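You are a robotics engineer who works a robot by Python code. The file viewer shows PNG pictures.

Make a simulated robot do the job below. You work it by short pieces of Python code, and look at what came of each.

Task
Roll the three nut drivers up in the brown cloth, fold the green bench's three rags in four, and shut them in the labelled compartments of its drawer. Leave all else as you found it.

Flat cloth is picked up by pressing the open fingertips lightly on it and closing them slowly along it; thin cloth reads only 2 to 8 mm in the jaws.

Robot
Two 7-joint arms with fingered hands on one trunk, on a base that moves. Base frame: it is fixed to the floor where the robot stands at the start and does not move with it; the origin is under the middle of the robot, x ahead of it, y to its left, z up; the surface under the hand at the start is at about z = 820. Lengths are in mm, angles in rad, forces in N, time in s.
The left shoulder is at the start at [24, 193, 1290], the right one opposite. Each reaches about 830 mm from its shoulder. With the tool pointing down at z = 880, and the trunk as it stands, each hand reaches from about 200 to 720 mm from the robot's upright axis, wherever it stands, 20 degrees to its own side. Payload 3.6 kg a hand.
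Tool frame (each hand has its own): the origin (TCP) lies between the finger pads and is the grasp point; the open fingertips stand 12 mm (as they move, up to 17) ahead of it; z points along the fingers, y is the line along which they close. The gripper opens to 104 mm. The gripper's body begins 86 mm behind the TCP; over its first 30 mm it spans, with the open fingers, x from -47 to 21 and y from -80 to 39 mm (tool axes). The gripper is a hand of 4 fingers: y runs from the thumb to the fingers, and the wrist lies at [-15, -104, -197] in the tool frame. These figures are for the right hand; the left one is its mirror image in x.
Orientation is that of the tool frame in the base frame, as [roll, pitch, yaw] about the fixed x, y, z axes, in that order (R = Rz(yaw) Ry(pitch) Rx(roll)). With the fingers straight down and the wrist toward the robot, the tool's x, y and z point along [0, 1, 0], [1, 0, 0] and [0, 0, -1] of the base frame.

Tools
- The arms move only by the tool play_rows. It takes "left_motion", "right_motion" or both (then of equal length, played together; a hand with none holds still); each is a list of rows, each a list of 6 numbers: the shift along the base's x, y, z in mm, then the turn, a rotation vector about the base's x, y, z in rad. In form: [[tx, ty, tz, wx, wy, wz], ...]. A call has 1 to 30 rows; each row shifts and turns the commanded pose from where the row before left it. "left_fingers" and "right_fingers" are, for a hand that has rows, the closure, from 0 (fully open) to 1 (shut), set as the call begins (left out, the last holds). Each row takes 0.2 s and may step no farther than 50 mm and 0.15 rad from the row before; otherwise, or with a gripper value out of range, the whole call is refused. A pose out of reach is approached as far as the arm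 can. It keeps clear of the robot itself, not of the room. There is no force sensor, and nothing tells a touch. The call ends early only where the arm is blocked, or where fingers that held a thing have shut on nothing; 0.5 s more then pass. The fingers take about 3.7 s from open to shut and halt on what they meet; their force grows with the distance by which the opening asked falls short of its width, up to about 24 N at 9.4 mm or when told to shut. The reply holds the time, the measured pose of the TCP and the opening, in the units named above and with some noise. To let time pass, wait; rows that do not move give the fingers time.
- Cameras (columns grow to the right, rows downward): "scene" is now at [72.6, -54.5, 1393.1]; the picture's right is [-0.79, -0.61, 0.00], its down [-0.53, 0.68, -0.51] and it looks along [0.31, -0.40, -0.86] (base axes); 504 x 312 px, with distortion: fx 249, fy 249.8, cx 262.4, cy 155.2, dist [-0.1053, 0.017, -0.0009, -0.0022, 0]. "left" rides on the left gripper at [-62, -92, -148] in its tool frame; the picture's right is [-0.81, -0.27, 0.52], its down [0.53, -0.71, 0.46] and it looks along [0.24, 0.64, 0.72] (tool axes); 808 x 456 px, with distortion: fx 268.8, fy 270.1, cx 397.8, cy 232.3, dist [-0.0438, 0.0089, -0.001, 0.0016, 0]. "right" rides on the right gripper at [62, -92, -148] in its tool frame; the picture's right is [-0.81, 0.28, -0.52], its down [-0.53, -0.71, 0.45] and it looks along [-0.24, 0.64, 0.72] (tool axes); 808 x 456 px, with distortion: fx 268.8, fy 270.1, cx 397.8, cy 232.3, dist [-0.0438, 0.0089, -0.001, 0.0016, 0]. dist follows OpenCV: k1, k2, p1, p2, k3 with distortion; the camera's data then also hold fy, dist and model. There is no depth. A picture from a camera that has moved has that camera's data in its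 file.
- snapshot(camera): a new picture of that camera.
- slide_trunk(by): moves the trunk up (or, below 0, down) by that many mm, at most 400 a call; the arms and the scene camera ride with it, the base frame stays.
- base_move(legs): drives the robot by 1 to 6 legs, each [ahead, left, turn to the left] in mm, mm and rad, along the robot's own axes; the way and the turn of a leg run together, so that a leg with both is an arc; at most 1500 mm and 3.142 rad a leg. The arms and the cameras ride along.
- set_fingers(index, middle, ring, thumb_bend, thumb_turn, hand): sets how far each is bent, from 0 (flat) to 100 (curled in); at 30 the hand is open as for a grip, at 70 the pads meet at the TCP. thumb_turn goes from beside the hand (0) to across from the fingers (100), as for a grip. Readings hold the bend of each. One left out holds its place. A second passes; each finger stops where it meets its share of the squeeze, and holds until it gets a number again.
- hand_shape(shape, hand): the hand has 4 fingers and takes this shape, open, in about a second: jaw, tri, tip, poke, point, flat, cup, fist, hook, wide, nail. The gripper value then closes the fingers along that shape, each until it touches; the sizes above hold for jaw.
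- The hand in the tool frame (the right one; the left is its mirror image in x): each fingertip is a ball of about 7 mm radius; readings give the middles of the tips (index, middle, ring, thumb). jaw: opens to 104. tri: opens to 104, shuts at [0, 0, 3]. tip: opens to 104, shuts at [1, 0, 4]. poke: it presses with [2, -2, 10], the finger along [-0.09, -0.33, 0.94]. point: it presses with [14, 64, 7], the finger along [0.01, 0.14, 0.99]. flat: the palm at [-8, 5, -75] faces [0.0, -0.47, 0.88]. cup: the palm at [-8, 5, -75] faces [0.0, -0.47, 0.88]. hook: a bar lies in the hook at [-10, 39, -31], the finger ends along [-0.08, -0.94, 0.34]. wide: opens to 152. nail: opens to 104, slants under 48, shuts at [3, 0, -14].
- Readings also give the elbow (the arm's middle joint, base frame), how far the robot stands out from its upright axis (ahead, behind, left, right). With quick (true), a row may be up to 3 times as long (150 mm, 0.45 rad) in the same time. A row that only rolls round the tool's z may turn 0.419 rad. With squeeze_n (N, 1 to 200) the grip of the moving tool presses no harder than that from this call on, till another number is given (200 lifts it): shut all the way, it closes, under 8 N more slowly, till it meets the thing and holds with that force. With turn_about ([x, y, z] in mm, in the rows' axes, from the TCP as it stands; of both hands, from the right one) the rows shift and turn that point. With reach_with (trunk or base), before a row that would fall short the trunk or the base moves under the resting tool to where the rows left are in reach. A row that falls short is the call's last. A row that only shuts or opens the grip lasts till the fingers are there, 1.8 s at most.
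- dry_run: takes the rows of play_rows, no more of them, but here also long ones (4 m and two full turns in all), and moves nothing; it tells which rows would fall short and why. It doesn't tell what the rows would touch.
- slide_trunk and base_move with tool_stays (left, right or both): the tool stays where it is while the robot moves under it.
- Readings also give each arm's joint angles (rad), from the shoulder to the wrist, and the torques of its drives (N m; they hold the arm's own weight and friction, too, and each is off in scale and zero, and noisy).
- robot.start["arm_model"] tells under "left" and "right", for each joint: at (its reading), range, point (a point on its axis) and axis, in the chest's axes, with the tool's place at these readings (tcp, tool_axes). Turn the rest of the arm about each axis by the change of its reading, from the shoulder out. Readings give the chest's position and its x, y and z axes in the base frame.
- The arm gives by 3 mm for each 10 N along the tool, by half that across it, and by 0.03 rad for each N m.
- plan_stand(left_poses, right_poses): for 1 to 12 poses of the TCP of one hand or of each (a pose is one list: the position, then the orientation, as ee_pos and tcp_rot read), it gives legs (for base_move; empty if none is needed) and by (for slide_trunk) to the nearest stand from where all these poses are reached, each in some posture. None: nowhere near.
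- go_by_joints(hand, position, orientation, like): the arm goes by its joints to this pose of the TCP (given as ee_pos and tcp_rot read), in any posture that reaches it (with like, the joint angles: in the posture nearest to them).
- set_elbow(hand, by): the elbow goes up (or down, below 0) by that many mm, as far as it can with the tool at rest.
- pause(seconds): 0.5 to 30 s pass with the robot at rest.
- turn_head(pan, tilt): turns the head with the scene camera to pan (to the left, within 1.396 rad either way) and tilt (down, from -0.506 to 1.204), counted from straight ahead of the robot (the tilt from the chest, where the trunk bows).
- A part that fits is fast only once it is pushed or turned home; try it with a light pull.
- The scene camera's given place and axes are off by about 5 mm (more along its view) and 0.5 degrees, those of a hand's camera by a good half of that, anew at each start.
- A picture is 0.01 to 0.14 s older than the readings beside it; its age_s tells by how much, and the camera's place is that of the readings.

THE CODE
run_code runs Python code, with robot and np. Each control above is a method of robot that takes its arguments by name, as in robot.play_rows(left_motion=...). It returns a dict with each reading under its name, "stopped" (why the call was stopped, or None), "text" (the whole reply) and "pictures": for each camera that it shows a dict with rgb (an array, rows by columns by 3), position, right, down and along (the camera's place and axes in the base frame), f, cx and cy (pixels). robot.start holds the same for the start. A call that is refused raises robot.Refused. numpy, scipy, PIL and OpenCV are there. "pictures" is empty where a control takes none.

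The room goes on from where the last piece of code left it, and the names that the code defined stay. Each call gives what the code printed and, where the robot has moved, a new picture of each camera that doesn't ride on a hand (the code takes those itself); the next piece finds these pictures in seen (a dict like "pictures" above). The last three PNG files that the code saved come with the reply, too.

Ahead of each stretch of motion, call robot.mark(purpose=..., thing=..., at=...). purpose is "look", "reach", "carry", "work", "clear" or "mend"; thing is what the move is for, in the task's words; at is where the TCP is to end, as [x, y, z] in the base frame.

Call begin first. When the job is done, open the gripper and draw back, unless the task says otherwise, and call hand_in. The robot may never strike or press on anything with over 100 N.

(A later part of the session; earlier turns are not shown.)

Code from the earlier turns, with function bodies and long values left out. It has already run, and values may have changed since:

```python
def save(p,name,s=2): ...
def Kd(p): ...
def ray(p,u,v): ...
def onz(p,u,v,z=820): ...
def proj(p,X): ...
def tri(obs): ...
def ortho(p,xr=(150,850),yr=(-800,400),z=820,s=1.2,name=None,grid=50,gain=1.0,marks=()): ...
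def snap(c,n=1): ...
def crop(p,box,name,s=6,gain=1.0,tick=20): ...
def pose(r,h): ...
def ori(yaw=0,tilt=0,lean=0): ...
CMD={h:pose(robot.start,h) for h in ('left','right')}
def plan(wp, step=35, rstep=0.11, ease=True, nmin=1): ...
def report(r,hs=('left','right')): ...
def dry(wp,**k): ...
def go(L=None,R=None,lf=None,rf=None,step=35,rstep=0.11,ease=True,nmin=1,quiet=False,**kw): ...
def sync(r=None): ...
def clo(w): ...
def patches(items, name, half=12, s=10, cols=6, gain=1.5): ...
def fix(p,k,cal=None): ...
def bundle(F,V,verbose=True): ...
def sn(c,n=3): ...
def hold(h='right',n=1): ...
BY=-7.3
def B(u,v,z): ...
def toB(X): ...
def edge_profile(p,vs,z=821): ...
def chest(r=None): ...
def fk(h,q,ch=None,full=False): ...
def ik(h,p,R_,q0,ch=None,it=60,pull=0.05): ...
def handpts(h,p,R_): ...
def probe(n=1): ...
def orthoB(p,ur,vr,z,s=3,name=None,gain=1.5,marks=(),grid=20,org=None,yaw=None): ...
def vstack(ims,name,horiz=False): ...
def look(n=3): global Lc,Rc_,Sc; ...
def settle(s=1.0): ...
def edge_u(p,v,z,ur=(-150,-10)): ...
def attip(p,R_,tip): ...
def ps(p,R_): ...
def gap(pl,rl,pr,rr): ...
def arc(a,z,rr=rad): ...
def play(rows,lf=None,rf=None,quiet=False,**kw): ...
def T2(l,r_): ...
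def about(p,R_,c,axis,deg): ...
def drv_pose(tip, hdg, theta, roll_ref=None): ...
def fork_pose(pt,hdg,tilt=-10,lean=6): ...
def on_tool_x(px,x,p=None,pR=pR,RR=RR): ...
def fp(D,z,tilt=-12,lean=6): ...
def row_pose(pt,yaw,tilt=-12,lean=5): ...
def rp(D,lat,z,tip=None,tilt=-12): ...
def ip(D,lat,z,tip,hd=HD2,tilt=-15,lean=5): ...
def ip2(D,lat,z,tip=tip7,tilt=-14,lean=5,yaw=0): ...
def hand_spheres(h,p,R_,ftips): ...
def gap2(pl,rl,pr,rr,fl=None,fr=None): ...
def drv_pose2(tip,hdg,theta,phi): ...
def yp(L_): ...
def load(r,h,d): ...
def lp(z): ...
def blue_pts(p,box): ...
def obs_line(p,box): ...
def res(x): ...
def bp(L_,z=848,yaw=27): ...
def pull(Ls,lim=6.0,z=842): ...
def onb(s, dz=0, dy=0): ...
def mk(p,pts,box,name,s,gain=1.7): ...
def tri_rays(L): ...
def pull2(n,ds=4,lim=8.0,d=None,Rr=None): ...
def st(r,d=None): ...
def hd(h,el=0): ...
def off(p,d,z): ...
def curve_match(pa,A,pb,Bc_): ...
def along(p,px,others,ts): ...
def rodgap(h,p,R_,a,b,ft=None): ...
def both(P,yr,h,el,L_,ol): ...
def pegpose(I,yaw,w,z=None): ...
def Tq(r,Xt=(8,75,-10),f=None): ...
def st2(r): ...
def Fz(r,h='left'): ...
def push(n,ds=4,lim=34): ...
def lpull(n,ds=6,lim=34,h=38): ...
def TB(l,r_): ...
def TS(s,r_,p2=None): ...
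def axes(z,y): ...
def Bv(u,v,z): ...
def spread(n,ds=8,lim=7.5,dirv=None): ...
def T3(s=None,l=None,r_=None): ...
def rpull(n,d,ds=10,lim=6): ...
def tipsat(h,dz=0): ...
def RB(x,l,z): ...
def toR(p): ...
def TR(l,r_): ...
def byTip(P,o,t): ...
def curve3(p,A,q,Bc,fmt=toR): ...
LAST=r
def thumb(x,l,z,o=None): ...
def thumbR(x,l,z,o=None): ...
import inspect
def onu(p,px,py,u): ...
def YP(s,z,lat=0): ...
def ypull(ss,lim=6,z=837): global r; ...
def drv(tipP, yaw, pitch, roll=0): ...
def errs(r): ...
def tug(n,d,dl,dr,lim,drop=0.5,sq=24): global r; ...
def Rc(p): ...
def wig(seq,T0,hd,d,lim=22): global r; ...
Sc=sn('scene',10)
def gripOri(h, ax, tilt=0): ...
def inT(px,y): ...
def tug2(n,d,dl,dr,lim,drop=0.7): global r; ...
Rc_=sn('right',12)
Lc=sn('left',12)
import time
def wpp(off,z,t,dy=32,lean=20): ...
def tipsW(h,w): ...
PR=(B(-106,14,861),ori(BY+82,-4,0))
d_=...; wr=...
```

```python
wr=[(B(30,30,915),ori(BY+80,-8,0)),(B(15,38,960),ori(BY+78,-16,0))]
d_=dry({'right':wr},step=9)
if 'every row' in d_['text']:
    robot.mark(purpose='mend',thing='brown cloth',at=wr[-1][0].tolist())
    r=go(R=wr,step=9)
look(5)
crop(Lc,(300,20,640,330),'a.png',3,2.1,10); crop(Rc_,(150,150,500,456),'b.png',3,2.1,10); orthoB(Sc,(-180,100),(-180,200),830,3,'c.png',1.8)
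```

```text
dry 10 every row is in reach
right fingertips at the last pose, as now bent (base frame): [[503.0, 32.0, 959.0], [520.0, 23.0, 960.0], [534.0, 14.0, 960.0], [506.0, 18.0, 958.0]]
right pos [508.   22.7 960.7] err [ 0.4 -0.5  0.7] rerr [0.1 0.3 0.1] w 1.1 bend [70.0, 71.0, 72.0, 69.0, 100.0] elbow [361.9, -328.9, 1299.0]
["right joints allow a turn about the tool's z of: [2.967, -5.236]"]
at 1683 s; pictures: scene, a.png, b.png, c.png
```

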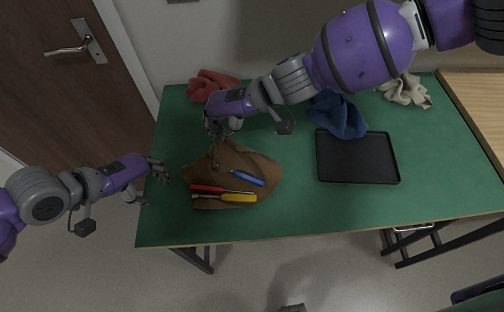

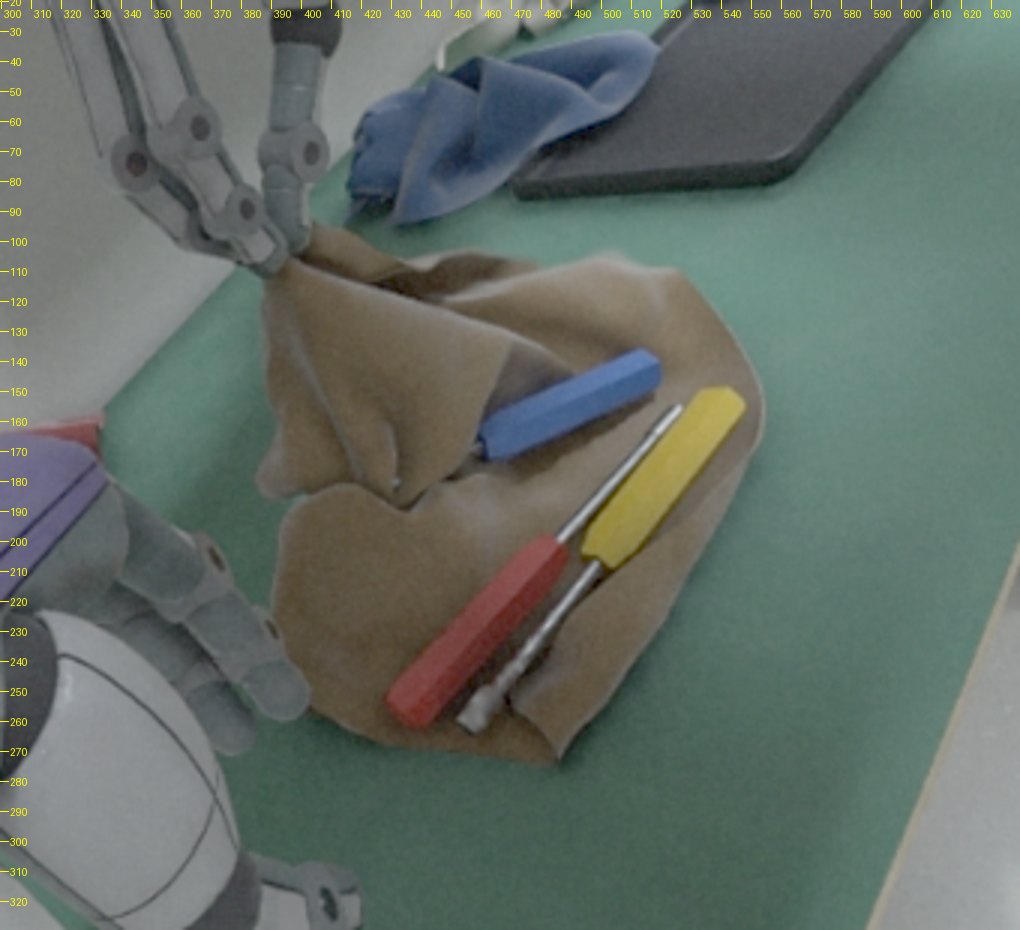

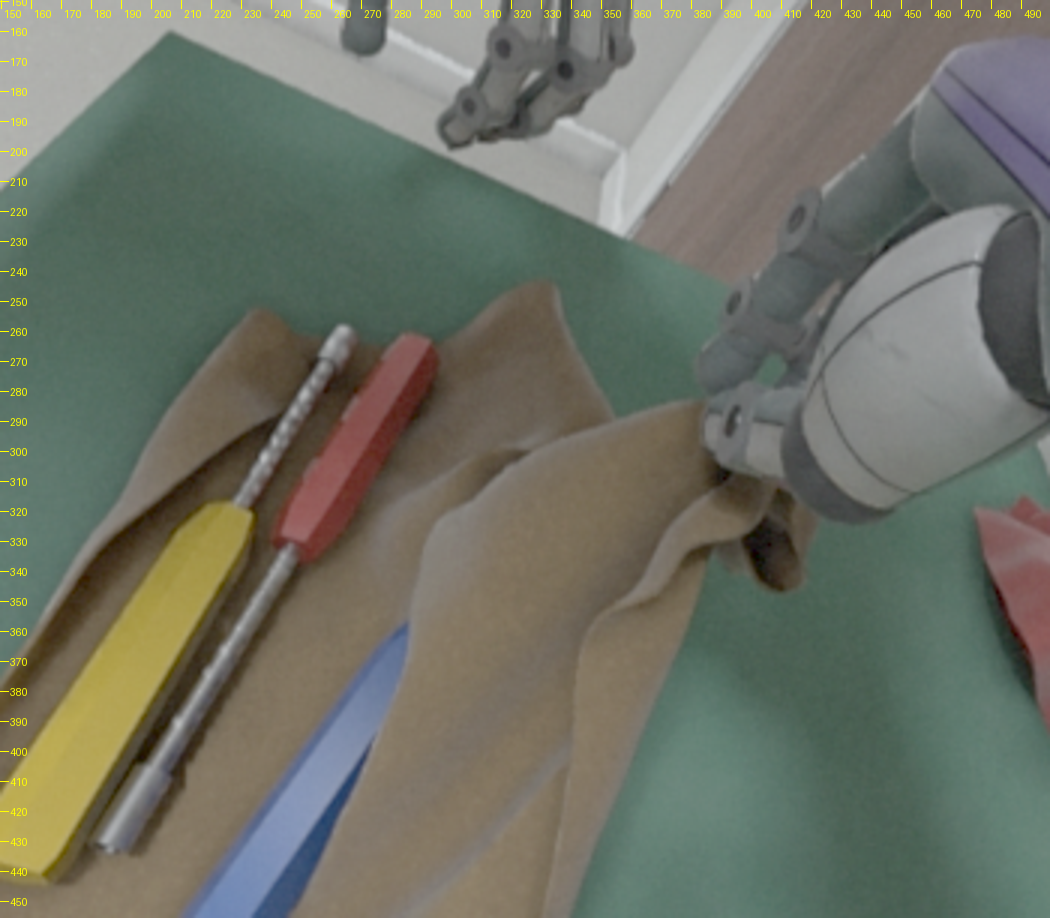

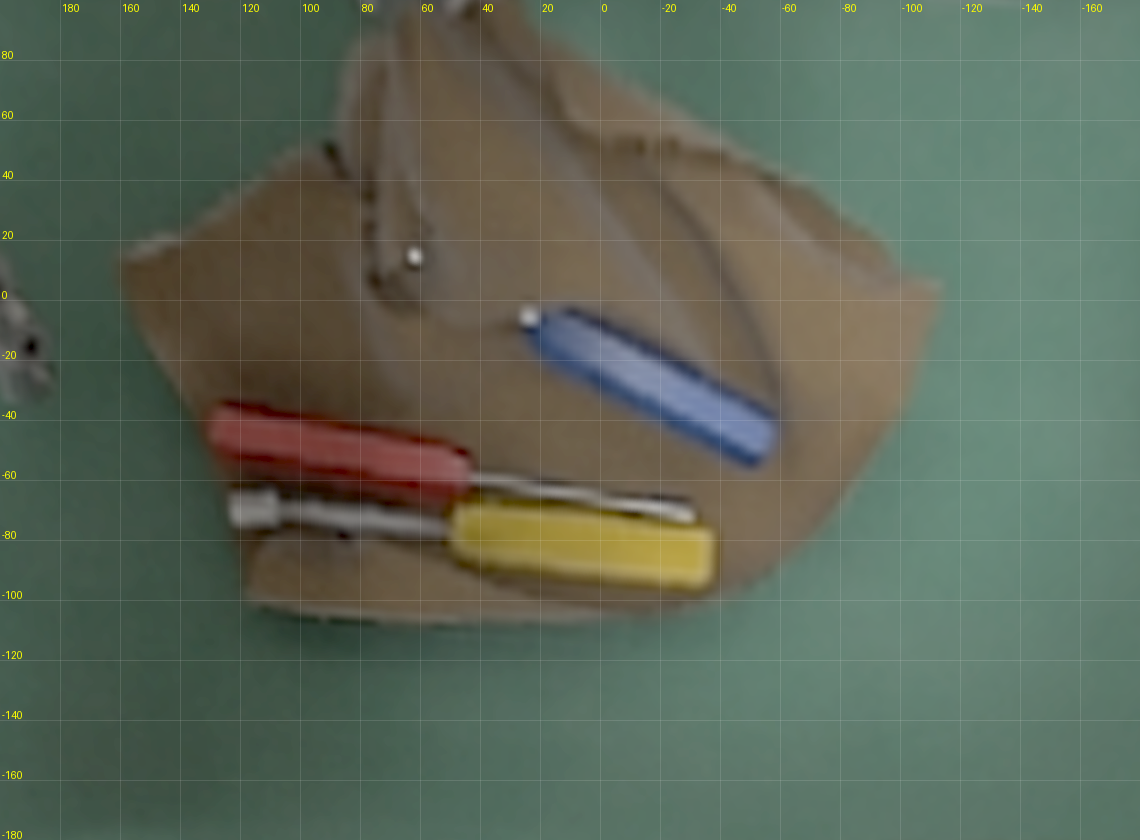

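```python
wr=[(B(-12,42,1000),ori(BY+76,-24,0)),(B(-35,45,1040),ori(BY+74,-32,0))]
d_=dry({'right':wr},step=9)
if 'every row' in d_['text']:
    robot.mark(purpose='mend',thing='brown cloth',at=wr[-1][0].tolist())
    r=go(R=wr,step=9)
look(5)
crop(Lc,(300,0,640,330),'a.png',3,2.1,10); crop(Rc_,(100,150,500,456),'b.png',3,2.1,10); orthoB(Sc,(-180,100),(-180,200),830,3,'c.png',1.8)
```

```text
dry 13 every row is in reach
right fingertips at the last pose, as now bent (base frame): [[455.0, 46.0, 1041.0], [471.0, 35.0, 1041.0], [485.0, 26.0, 1040.0], [457.0, 33.0, 1036.0]]
right pos [ 459.8   35.7 1040.6] err [ 0.9 -0.8  0.6] rerr [ 0.  -0.2  0.3] w 1.1 bend [70.0, 71.0, 72.0, 69.0, 100.0] elbow [302.0, -408.0, 1237.0]
["right joints allow a turn about the tool's z of: [2.443, -3.84]"]
at 1688 s; pictures: scene, a.png, b.png, c.png
```

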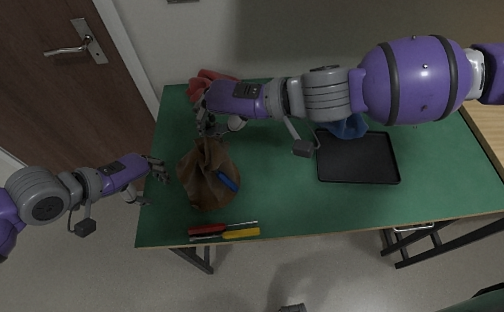

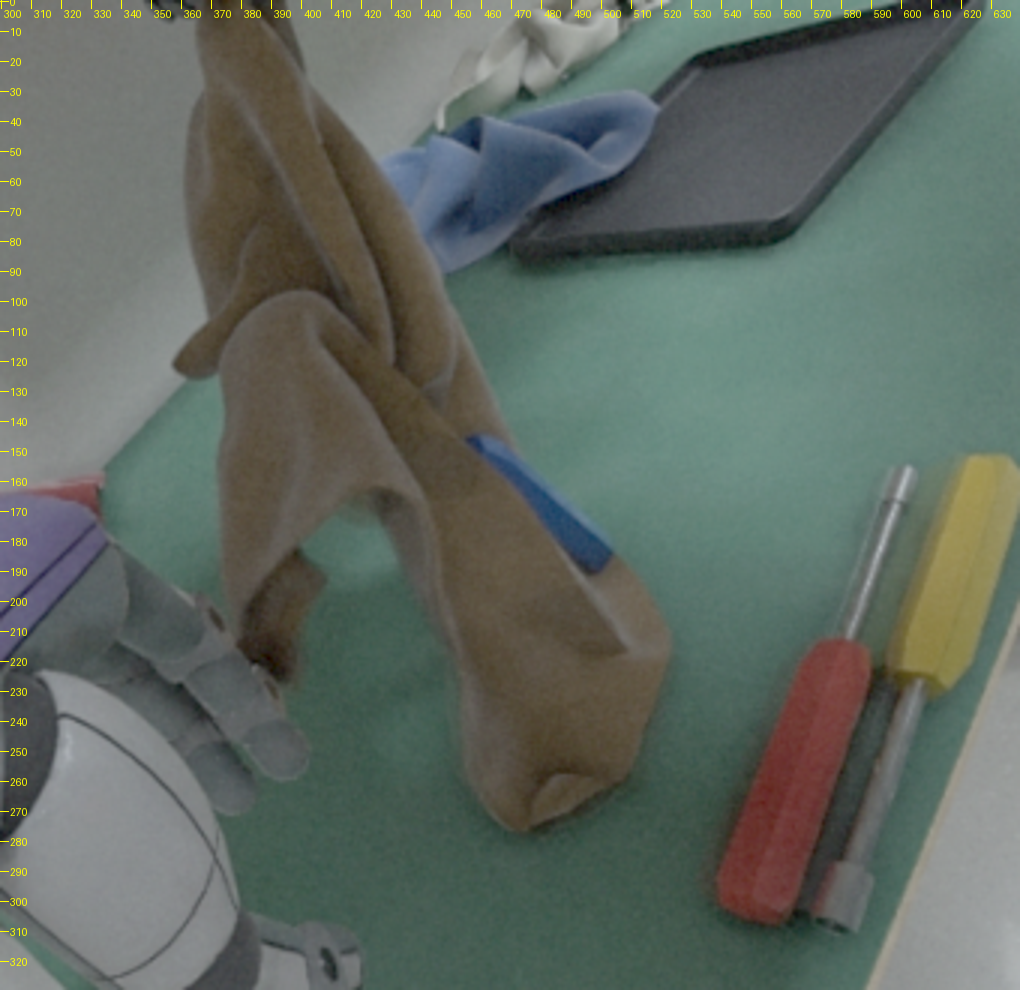

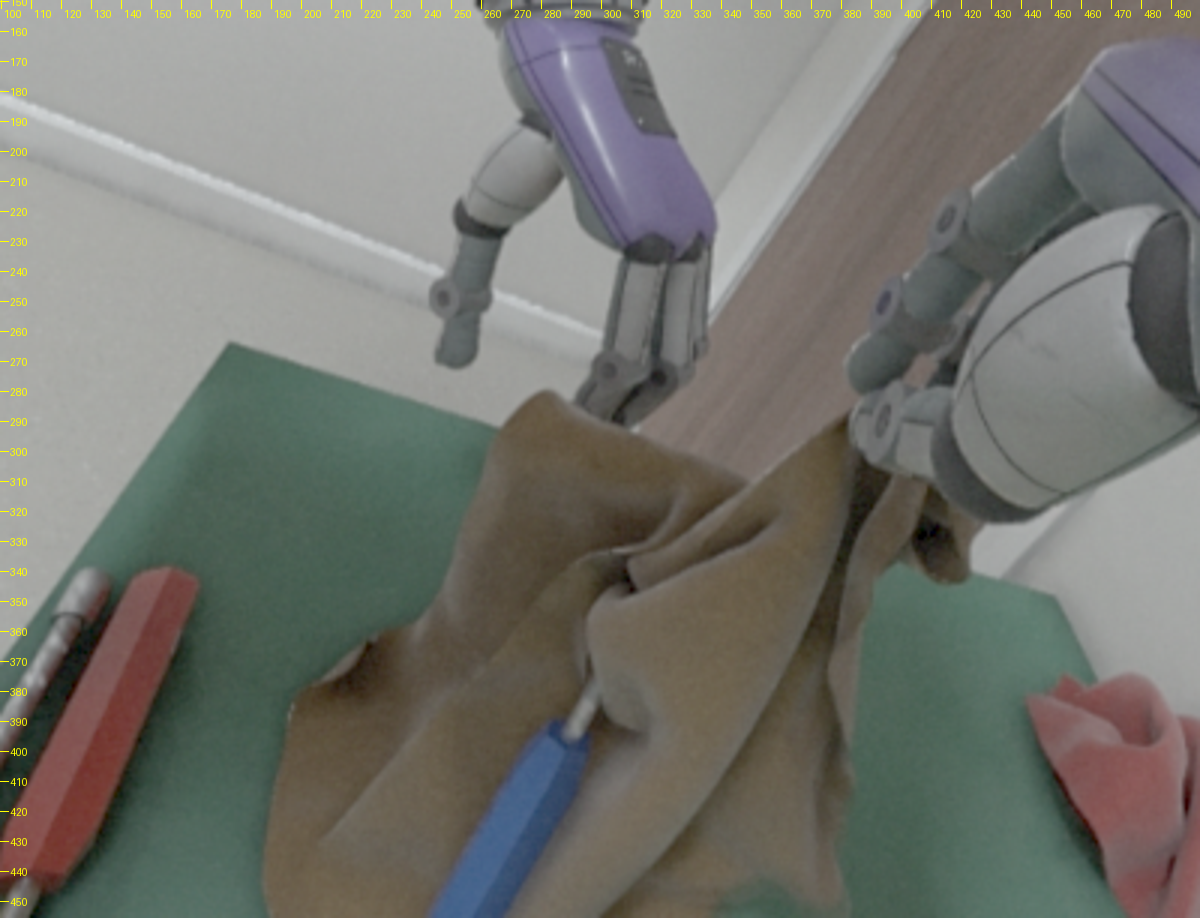

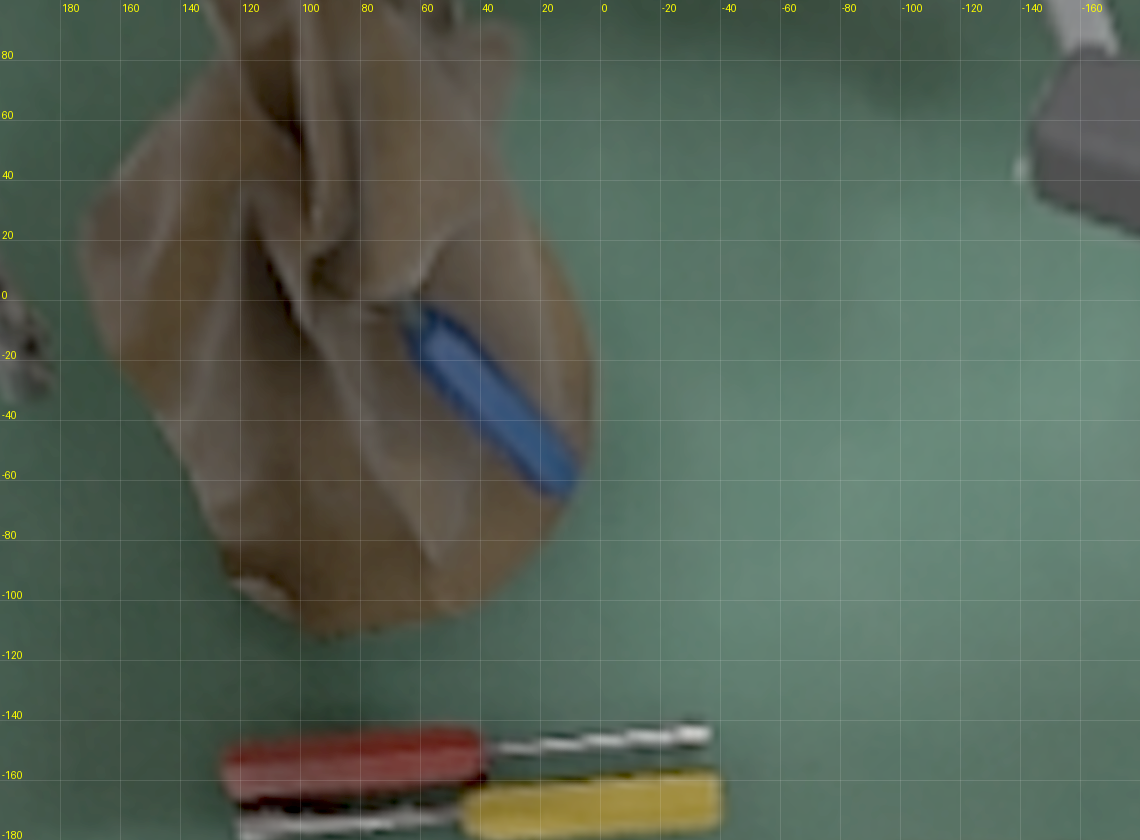

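```python
look(3)
print(toB(onz(Lc,628,152,828)).round(),toB(onz(Lc,578,305,825)).round(),toB(onz(Lc,550,303,828)).round())
wr=[(B(30,52,1010),ori(BY+74,-28,0)),(B(100,62,940),ori(BY+72,-20,0)),(B(150,72,870),ori(BY+70,-14,0))]
oP=ori(BY+4,-12,0); thp=np.array([0.1,-39.5,2.5])
wl=[(B(-100,160,905),ori(BY-20,-10,-4)),(B(-140,90,895),ori(BY-4,-12,0)),(byTip(B(-200,38,862),oP,thp),oP)]
print([gap2(*a,*b) for a,b in zip(wl,wr)])
d_=dry({'left':wl,'right':wr},step=18)
if 'every row' in d_['text']:
    robot.mark(purpose='mend',thing='nut drivers',at=wl[-1][0].tolist())
    r=go(L=wl,R=wr,lf=clo(63),step=18)
look(5)
crop(Lc,(250,60,650,400),'a.png',3,2.1,10); crop(Rc_,(100,150,500,456),'b.png',3,2.1,10); orthoB(Sc,(-200,200),(-180,220),828,3,'c.png',1.8)
```

```text
[-162.  -50.  828.] [-174.  116.  825.] [-158.  124.  828.]
[(np.float64(125.3), 2, 0), (np.float64(159.9), 15, 28), (np.float64(172.1), 2, 28)]
dry 17 every row is in reach
left fingertips at the last pose, as now bent (base frame): [[360.0, 41.0, 875.0], [361.0, 58.0, 875.0], [362.0, 75.0, 879.0], [306.0, 50.0, 864.0]]
right fingertips at the last pose, as now bent (base frame): [[643.0, 49.0, 869.0], [658.0, 38.0, 870.0], [671.0, 28.0, 870.0], [643.0, 35.0, 868.0]]
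left pos [332.5  48.2 873.4] err [ 0.1 -0.   0.7] rerr [-0.3 -0.2  0.2] w 62.2 bend [46.0, 46.0, 46.0, 47.0, 100.0] elbow [74.0, 335.0, 1008.0]
right pos [646.7  39.7 871.4] err [ 0.9 -0.1  1.4] rerr [ 0.4  0.1 -0. ] w 1.1 bend [70.0, 71.0, 72.0, 69.0, 100.0] elbow [382.0, -208.0, 1205.0]
["left joints allow a turn about the tool's z of: [5.585, 0.0]", "right joints allow a turn about the tool's z of: [2.269, -0.175]"]
at 1693 s; pictures: scene, a.png, b.png, c.png
```

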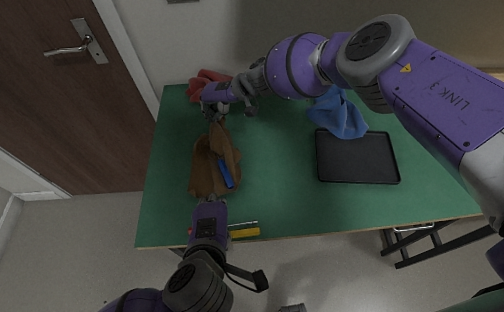

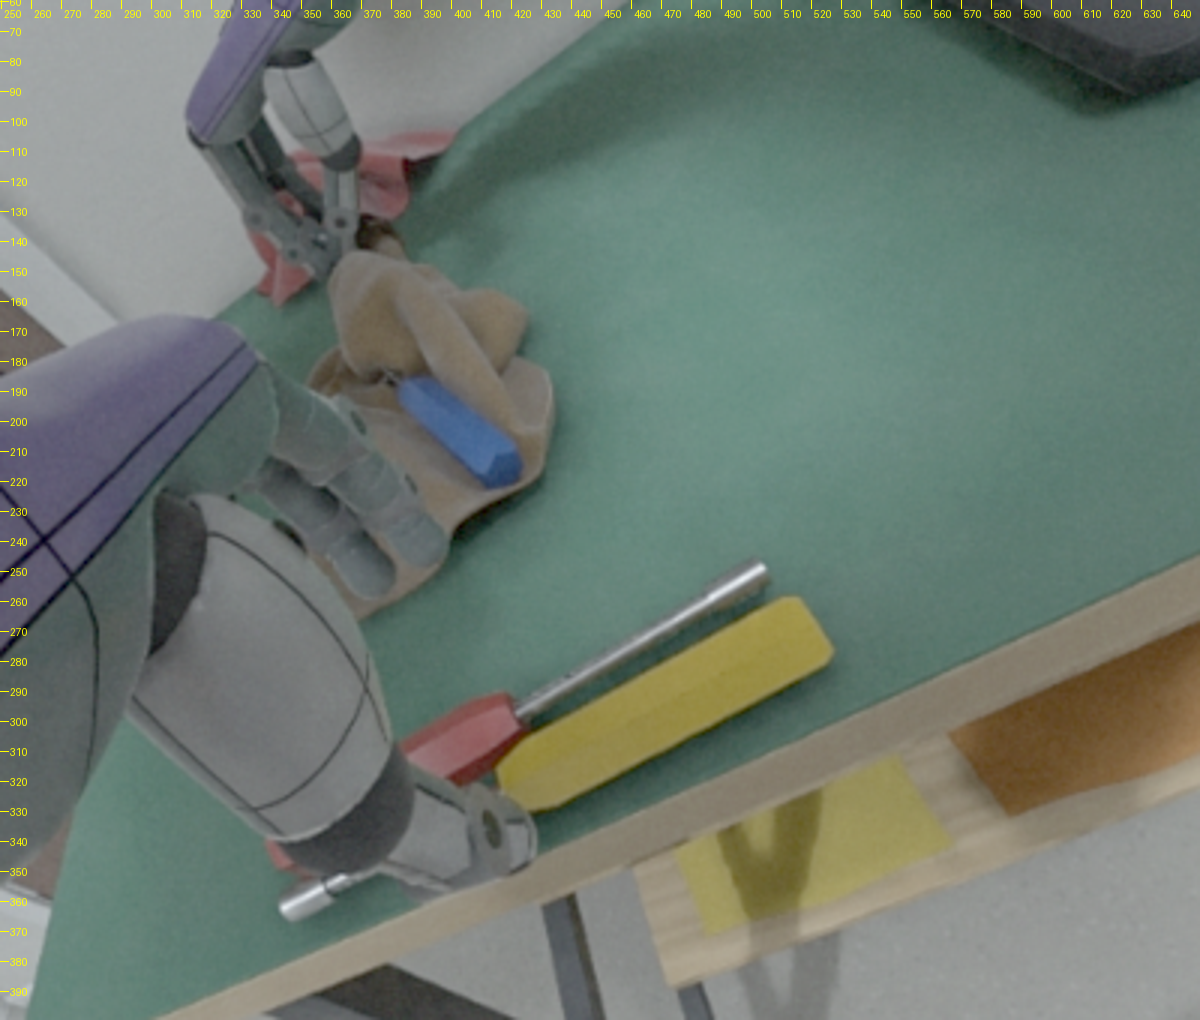

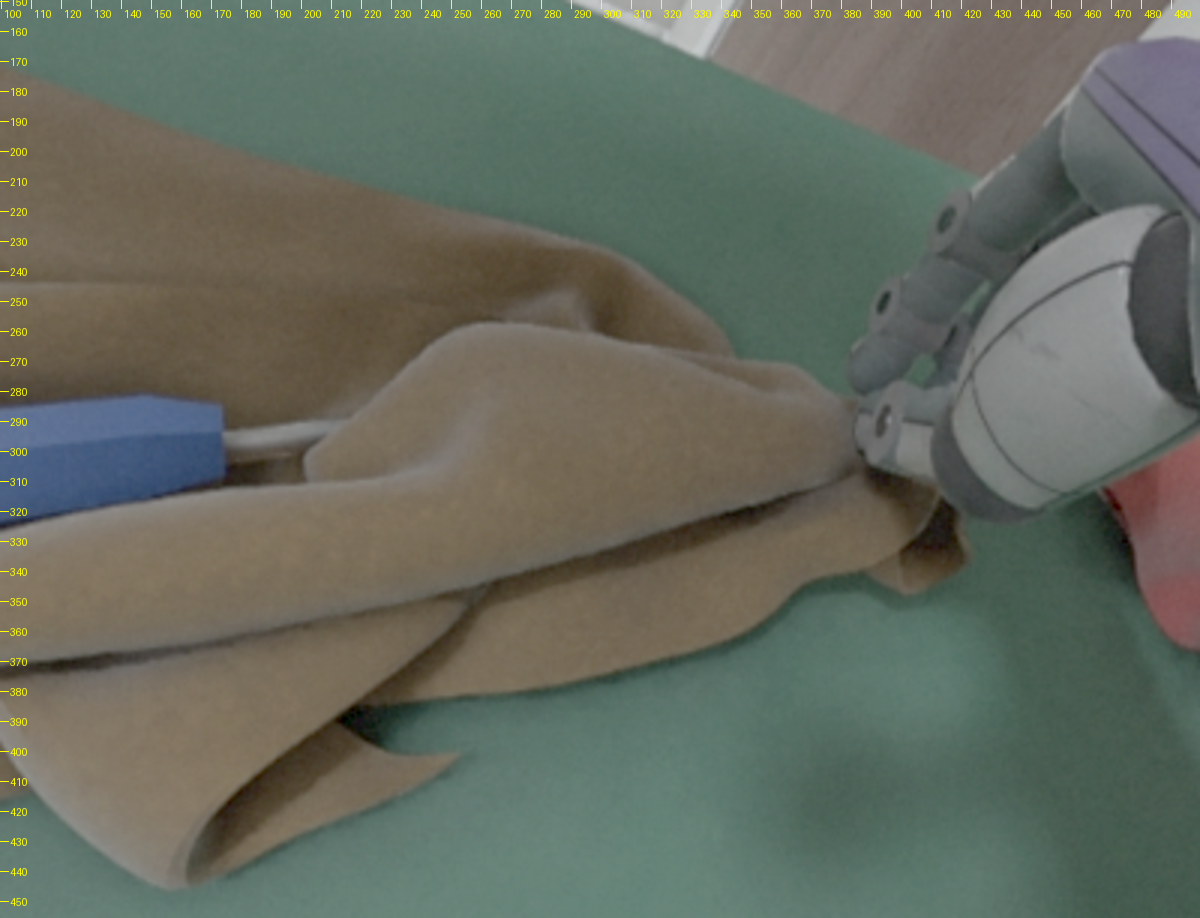

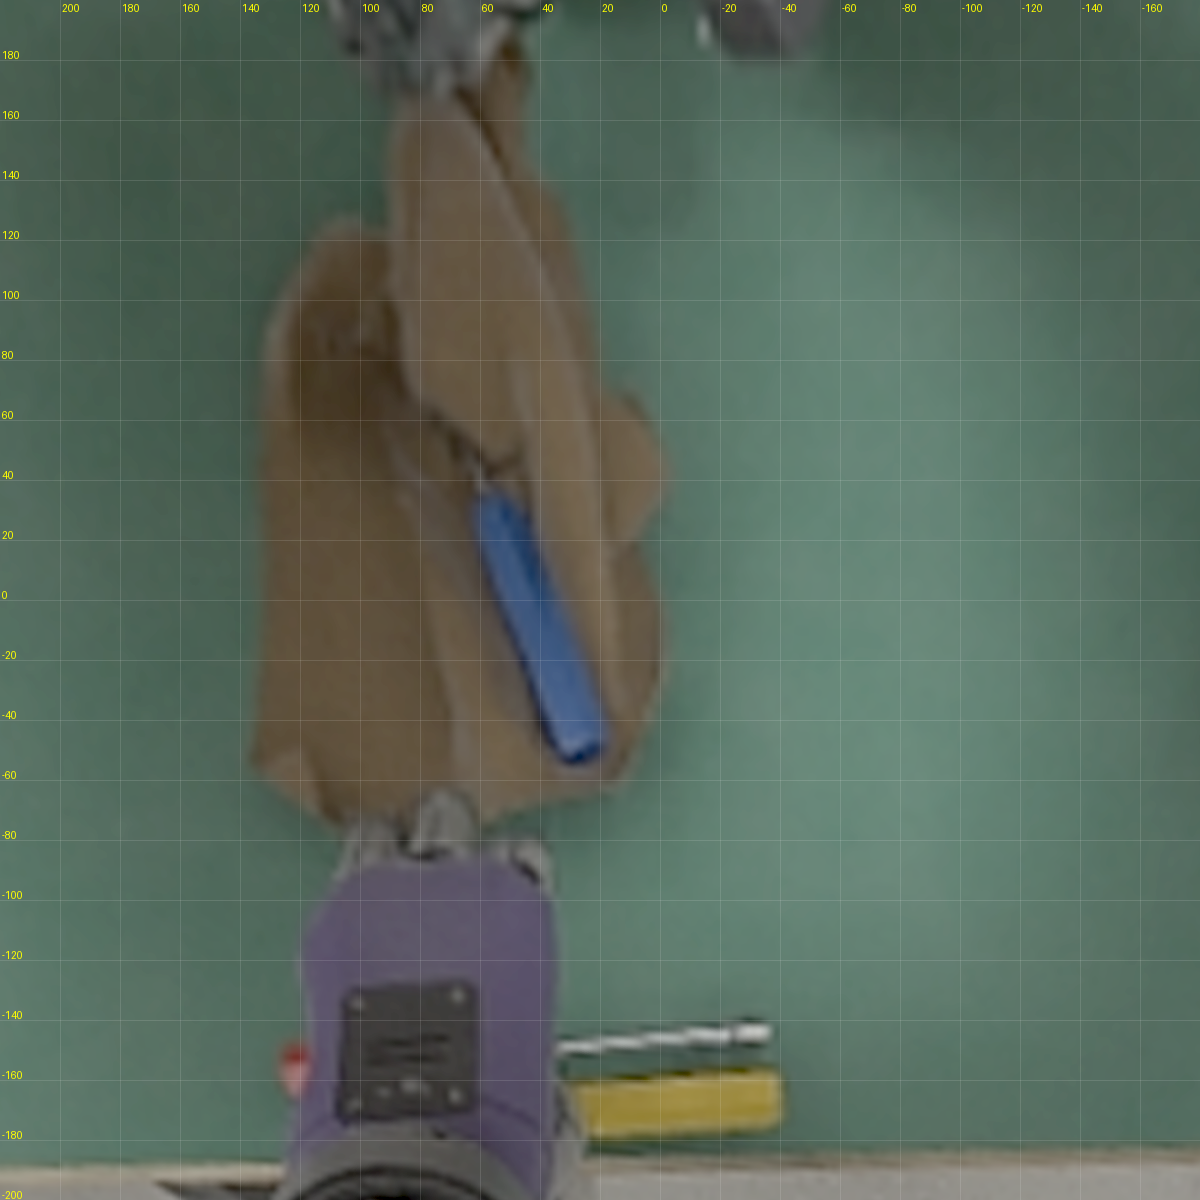

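```python
wl=[(byTip(B(-201,36,830),oP,thp),oP),(byTip(B(-190,36,830),oP,thp),oP),(byTip(B(-160,38,830),oP,thp),oP)]
d_=dry({'left':wl},step=10)
if 'every row' in d_['text']:
    r=go(L=wl,step=9)
    wl=[(byTip(B(-166,38,862),oP,thp),oP),(B(-80,130,890),ori(BY-10,-6,-4))]
    d_=dry({'left':wl},step=20)
    if 'every row' in d_['text']:
        robot.mark(purpose='reach',thing='brown cloth',at=B(-55,120,835).tolist())
        r=go(L=wl,lf=clo(50),step=20)
look(5)
crop(Lc,(280,100,680,420),'a.png',3,2.1,10); orthoB(Sc,(-200,200),(-180,220),828,3,'c.png',1.8)
```

```text
dry 9 every row is in reach
left fingertips at the last pose, as now bent (base frame): [[410.0, 35.0, 845.0], [412.0, 52.0, 845.0], [412.0, 69.0, 849.0], [335.0, 45.0, 830.0]]
left pos [372.6  42.7 840.9] err [ 0.5 -0.4  0.2] rerr [-0.3 -0.1  0.2] w 62.4 bend [46.0, 46.0, 46.0, 47.0, 99.0] elbow [93.0, 321.0, 1002.0]
["left joints allow a turn about the tool's z of: [5.411, -0.698]"]
dry 8 every row is in reach
left fingertips at the last pose, as now bent (base frame): [[460.0, 109.0, 891.0], [466.0, 125.0, 890.0], [471.0, 141.0, 893.0], [388.0, 138.0, 883.0]]
left pos [425.4 126.6 890.6] err [0.3 0.1 0.6] rerr [-0.3  0.2  0.1] w 49.8 bend [51.0, 51.0, 51.0, 51.0, 100.0] elbow [145.0, 425.0, 1087.0]
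["left joints allow a turn about the tool's z of: [4.538, -1.571]"]
at 1697 s; pictures: scene, a.png, c.png
```

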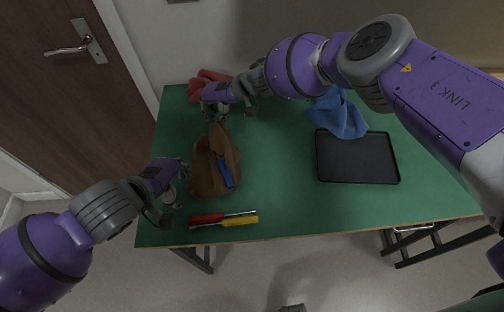

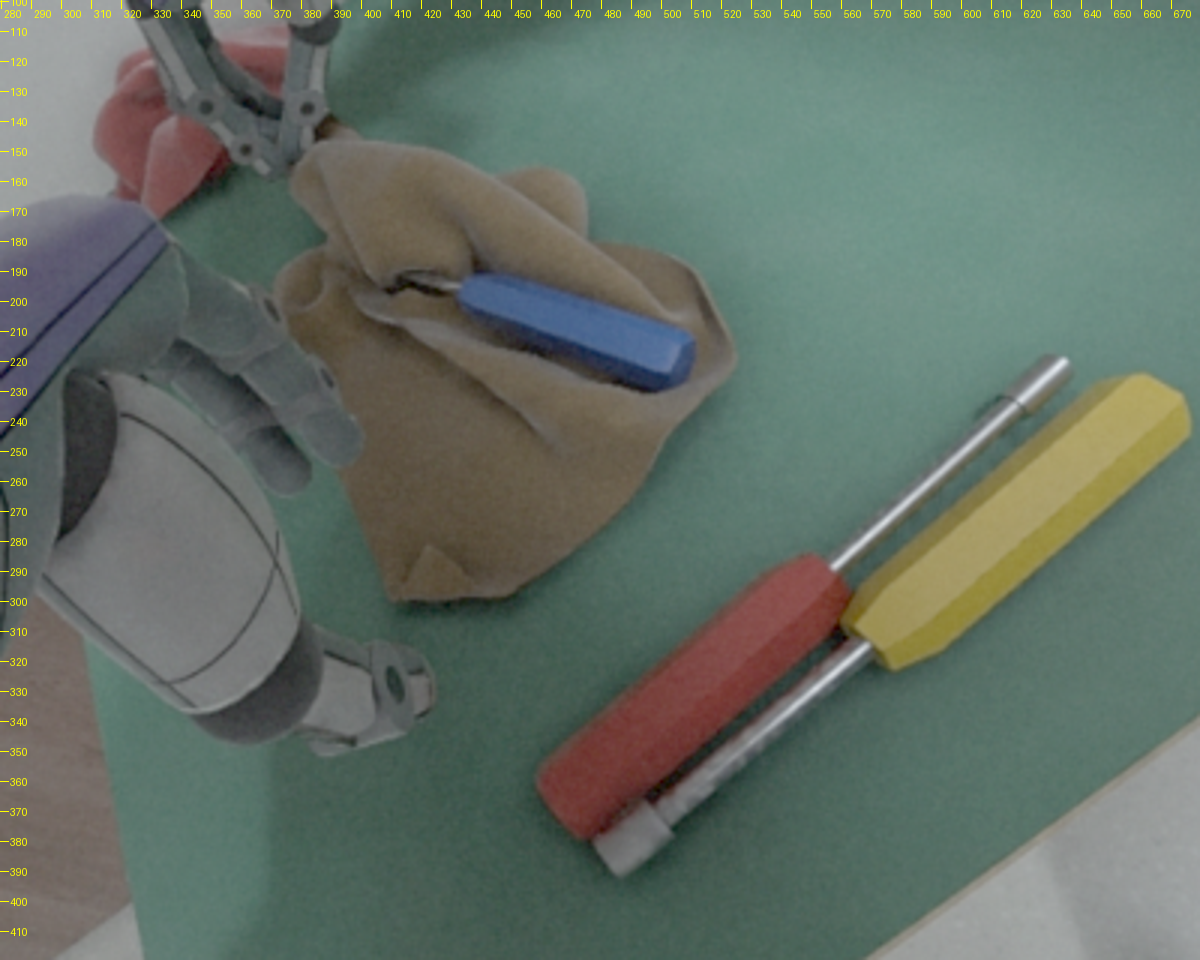

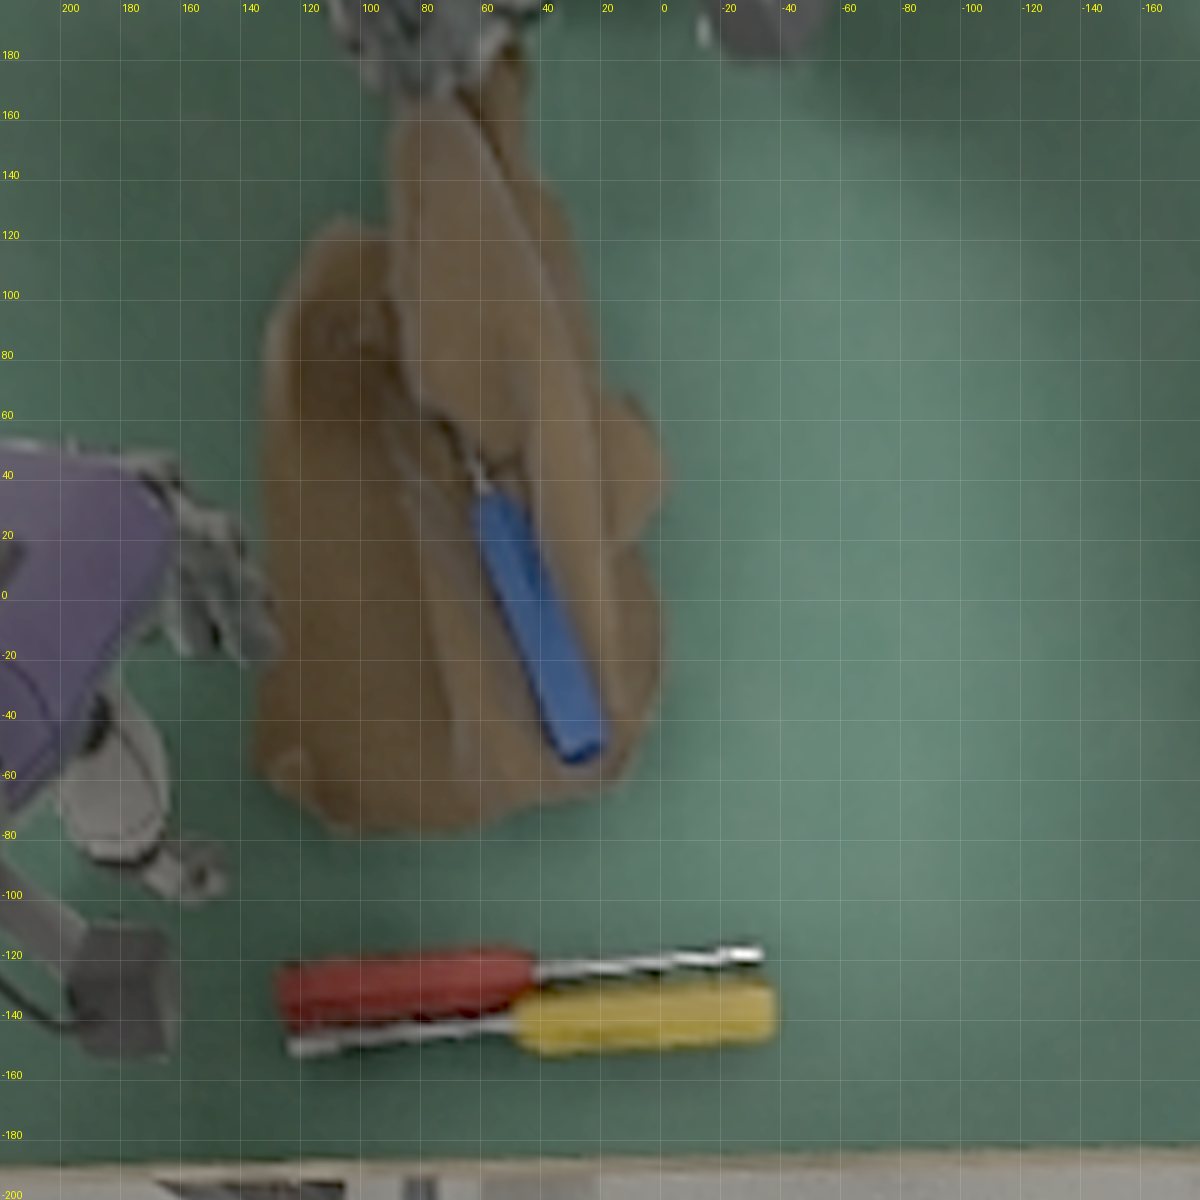

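```python
print('neck',T3(None,(433,196),(173,298)))
pb=proj(Sc,B(-52,27,828)); print('butt',T3(tuple(pb),(505,219),None))
for z in (832,838,844): print(z,toB(onz(Lc,505,219,z)).round(),toB(onz(Sc,*pb,z)).round())
print(np.round(LAST['right_fingertips'],1))
```

```text
neck (array([ 30.,  55., 835.]), array([2., 2.]), 144)
butt (array([-55.,  27., 837.]), array([1.4, 1.4]), 119)
832 [-50.  25. 832.] [-54.  27. 832.]
838 [-54.  27. 838.] [-57.  26. 838.]
844 [-58.  29. 844.] [-60.  25. 844.]
[[  7.    5.5   3.9]
 [-10.6   3.4   1.3]
 [-27.5  -0.1   1.3]
 [  1.4  -5.8   1.7]]
at 1697 s; pictures: none, as the robot has not moved
```

```python
import time
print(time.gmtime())
look(0)
print(CMD)
import inspect
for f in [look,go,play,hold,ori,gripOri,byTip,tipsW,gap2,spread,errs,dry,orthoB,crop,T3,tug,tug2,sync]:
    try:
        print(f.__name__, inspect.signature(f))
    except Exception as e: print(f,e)
```

```text
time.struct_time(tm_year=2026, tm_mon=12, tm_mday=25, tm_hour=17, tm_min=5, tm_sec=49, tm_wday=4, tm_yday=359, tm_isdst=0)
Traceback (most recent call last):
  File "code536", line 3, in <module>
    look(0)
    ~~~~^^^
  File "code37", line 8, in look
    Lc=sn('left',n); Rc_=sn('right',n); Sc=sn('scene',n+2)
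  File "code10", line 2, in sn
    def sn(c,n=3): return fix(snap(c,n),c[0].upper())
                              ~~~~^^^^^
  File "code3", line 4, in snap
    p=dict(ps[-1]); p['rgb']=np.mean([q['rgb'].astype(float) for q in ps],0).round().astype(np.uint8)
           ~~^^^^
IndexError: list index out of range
at 1697 s; pictures: none, as the robot has not moved
```

```python
look(3)
print(CMD)
save(Lc,'L.png') if False else None
```

```text
{'left': (array([425.06684371, 126.51144622, 890.        ]), Rotation.from_matrix(array([[ 0.30361216,  0.94953052,  0.07881275],
                            [ 0.95026673, -0.29574582, -0.09760917],
                            [-0.06937434,  0.10452846, -0.99209929]]))), 'right': (array([645.83281821,  39.75670858, 870.        ]), Rotation.from_matrix(array([[-8.88617233e-01,  4.45025703e-01,  1.10957370e-01],
                            [ 4.58649554e-01,  8.62221503e-01,  2.14975965e-01],
                            [ 3.46944695e-17,  2.41921896e-01, -9.70295726e-01]])))}
at 1697 s; pictures: none, as the robot has not moved
```

```python
save(Sc,'S.png',3); save(Lc,'L.png',2); save(Rc_,'R.png',2)
```

```text
at 1697 s; pictures: S.png, L.png, R.png
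```

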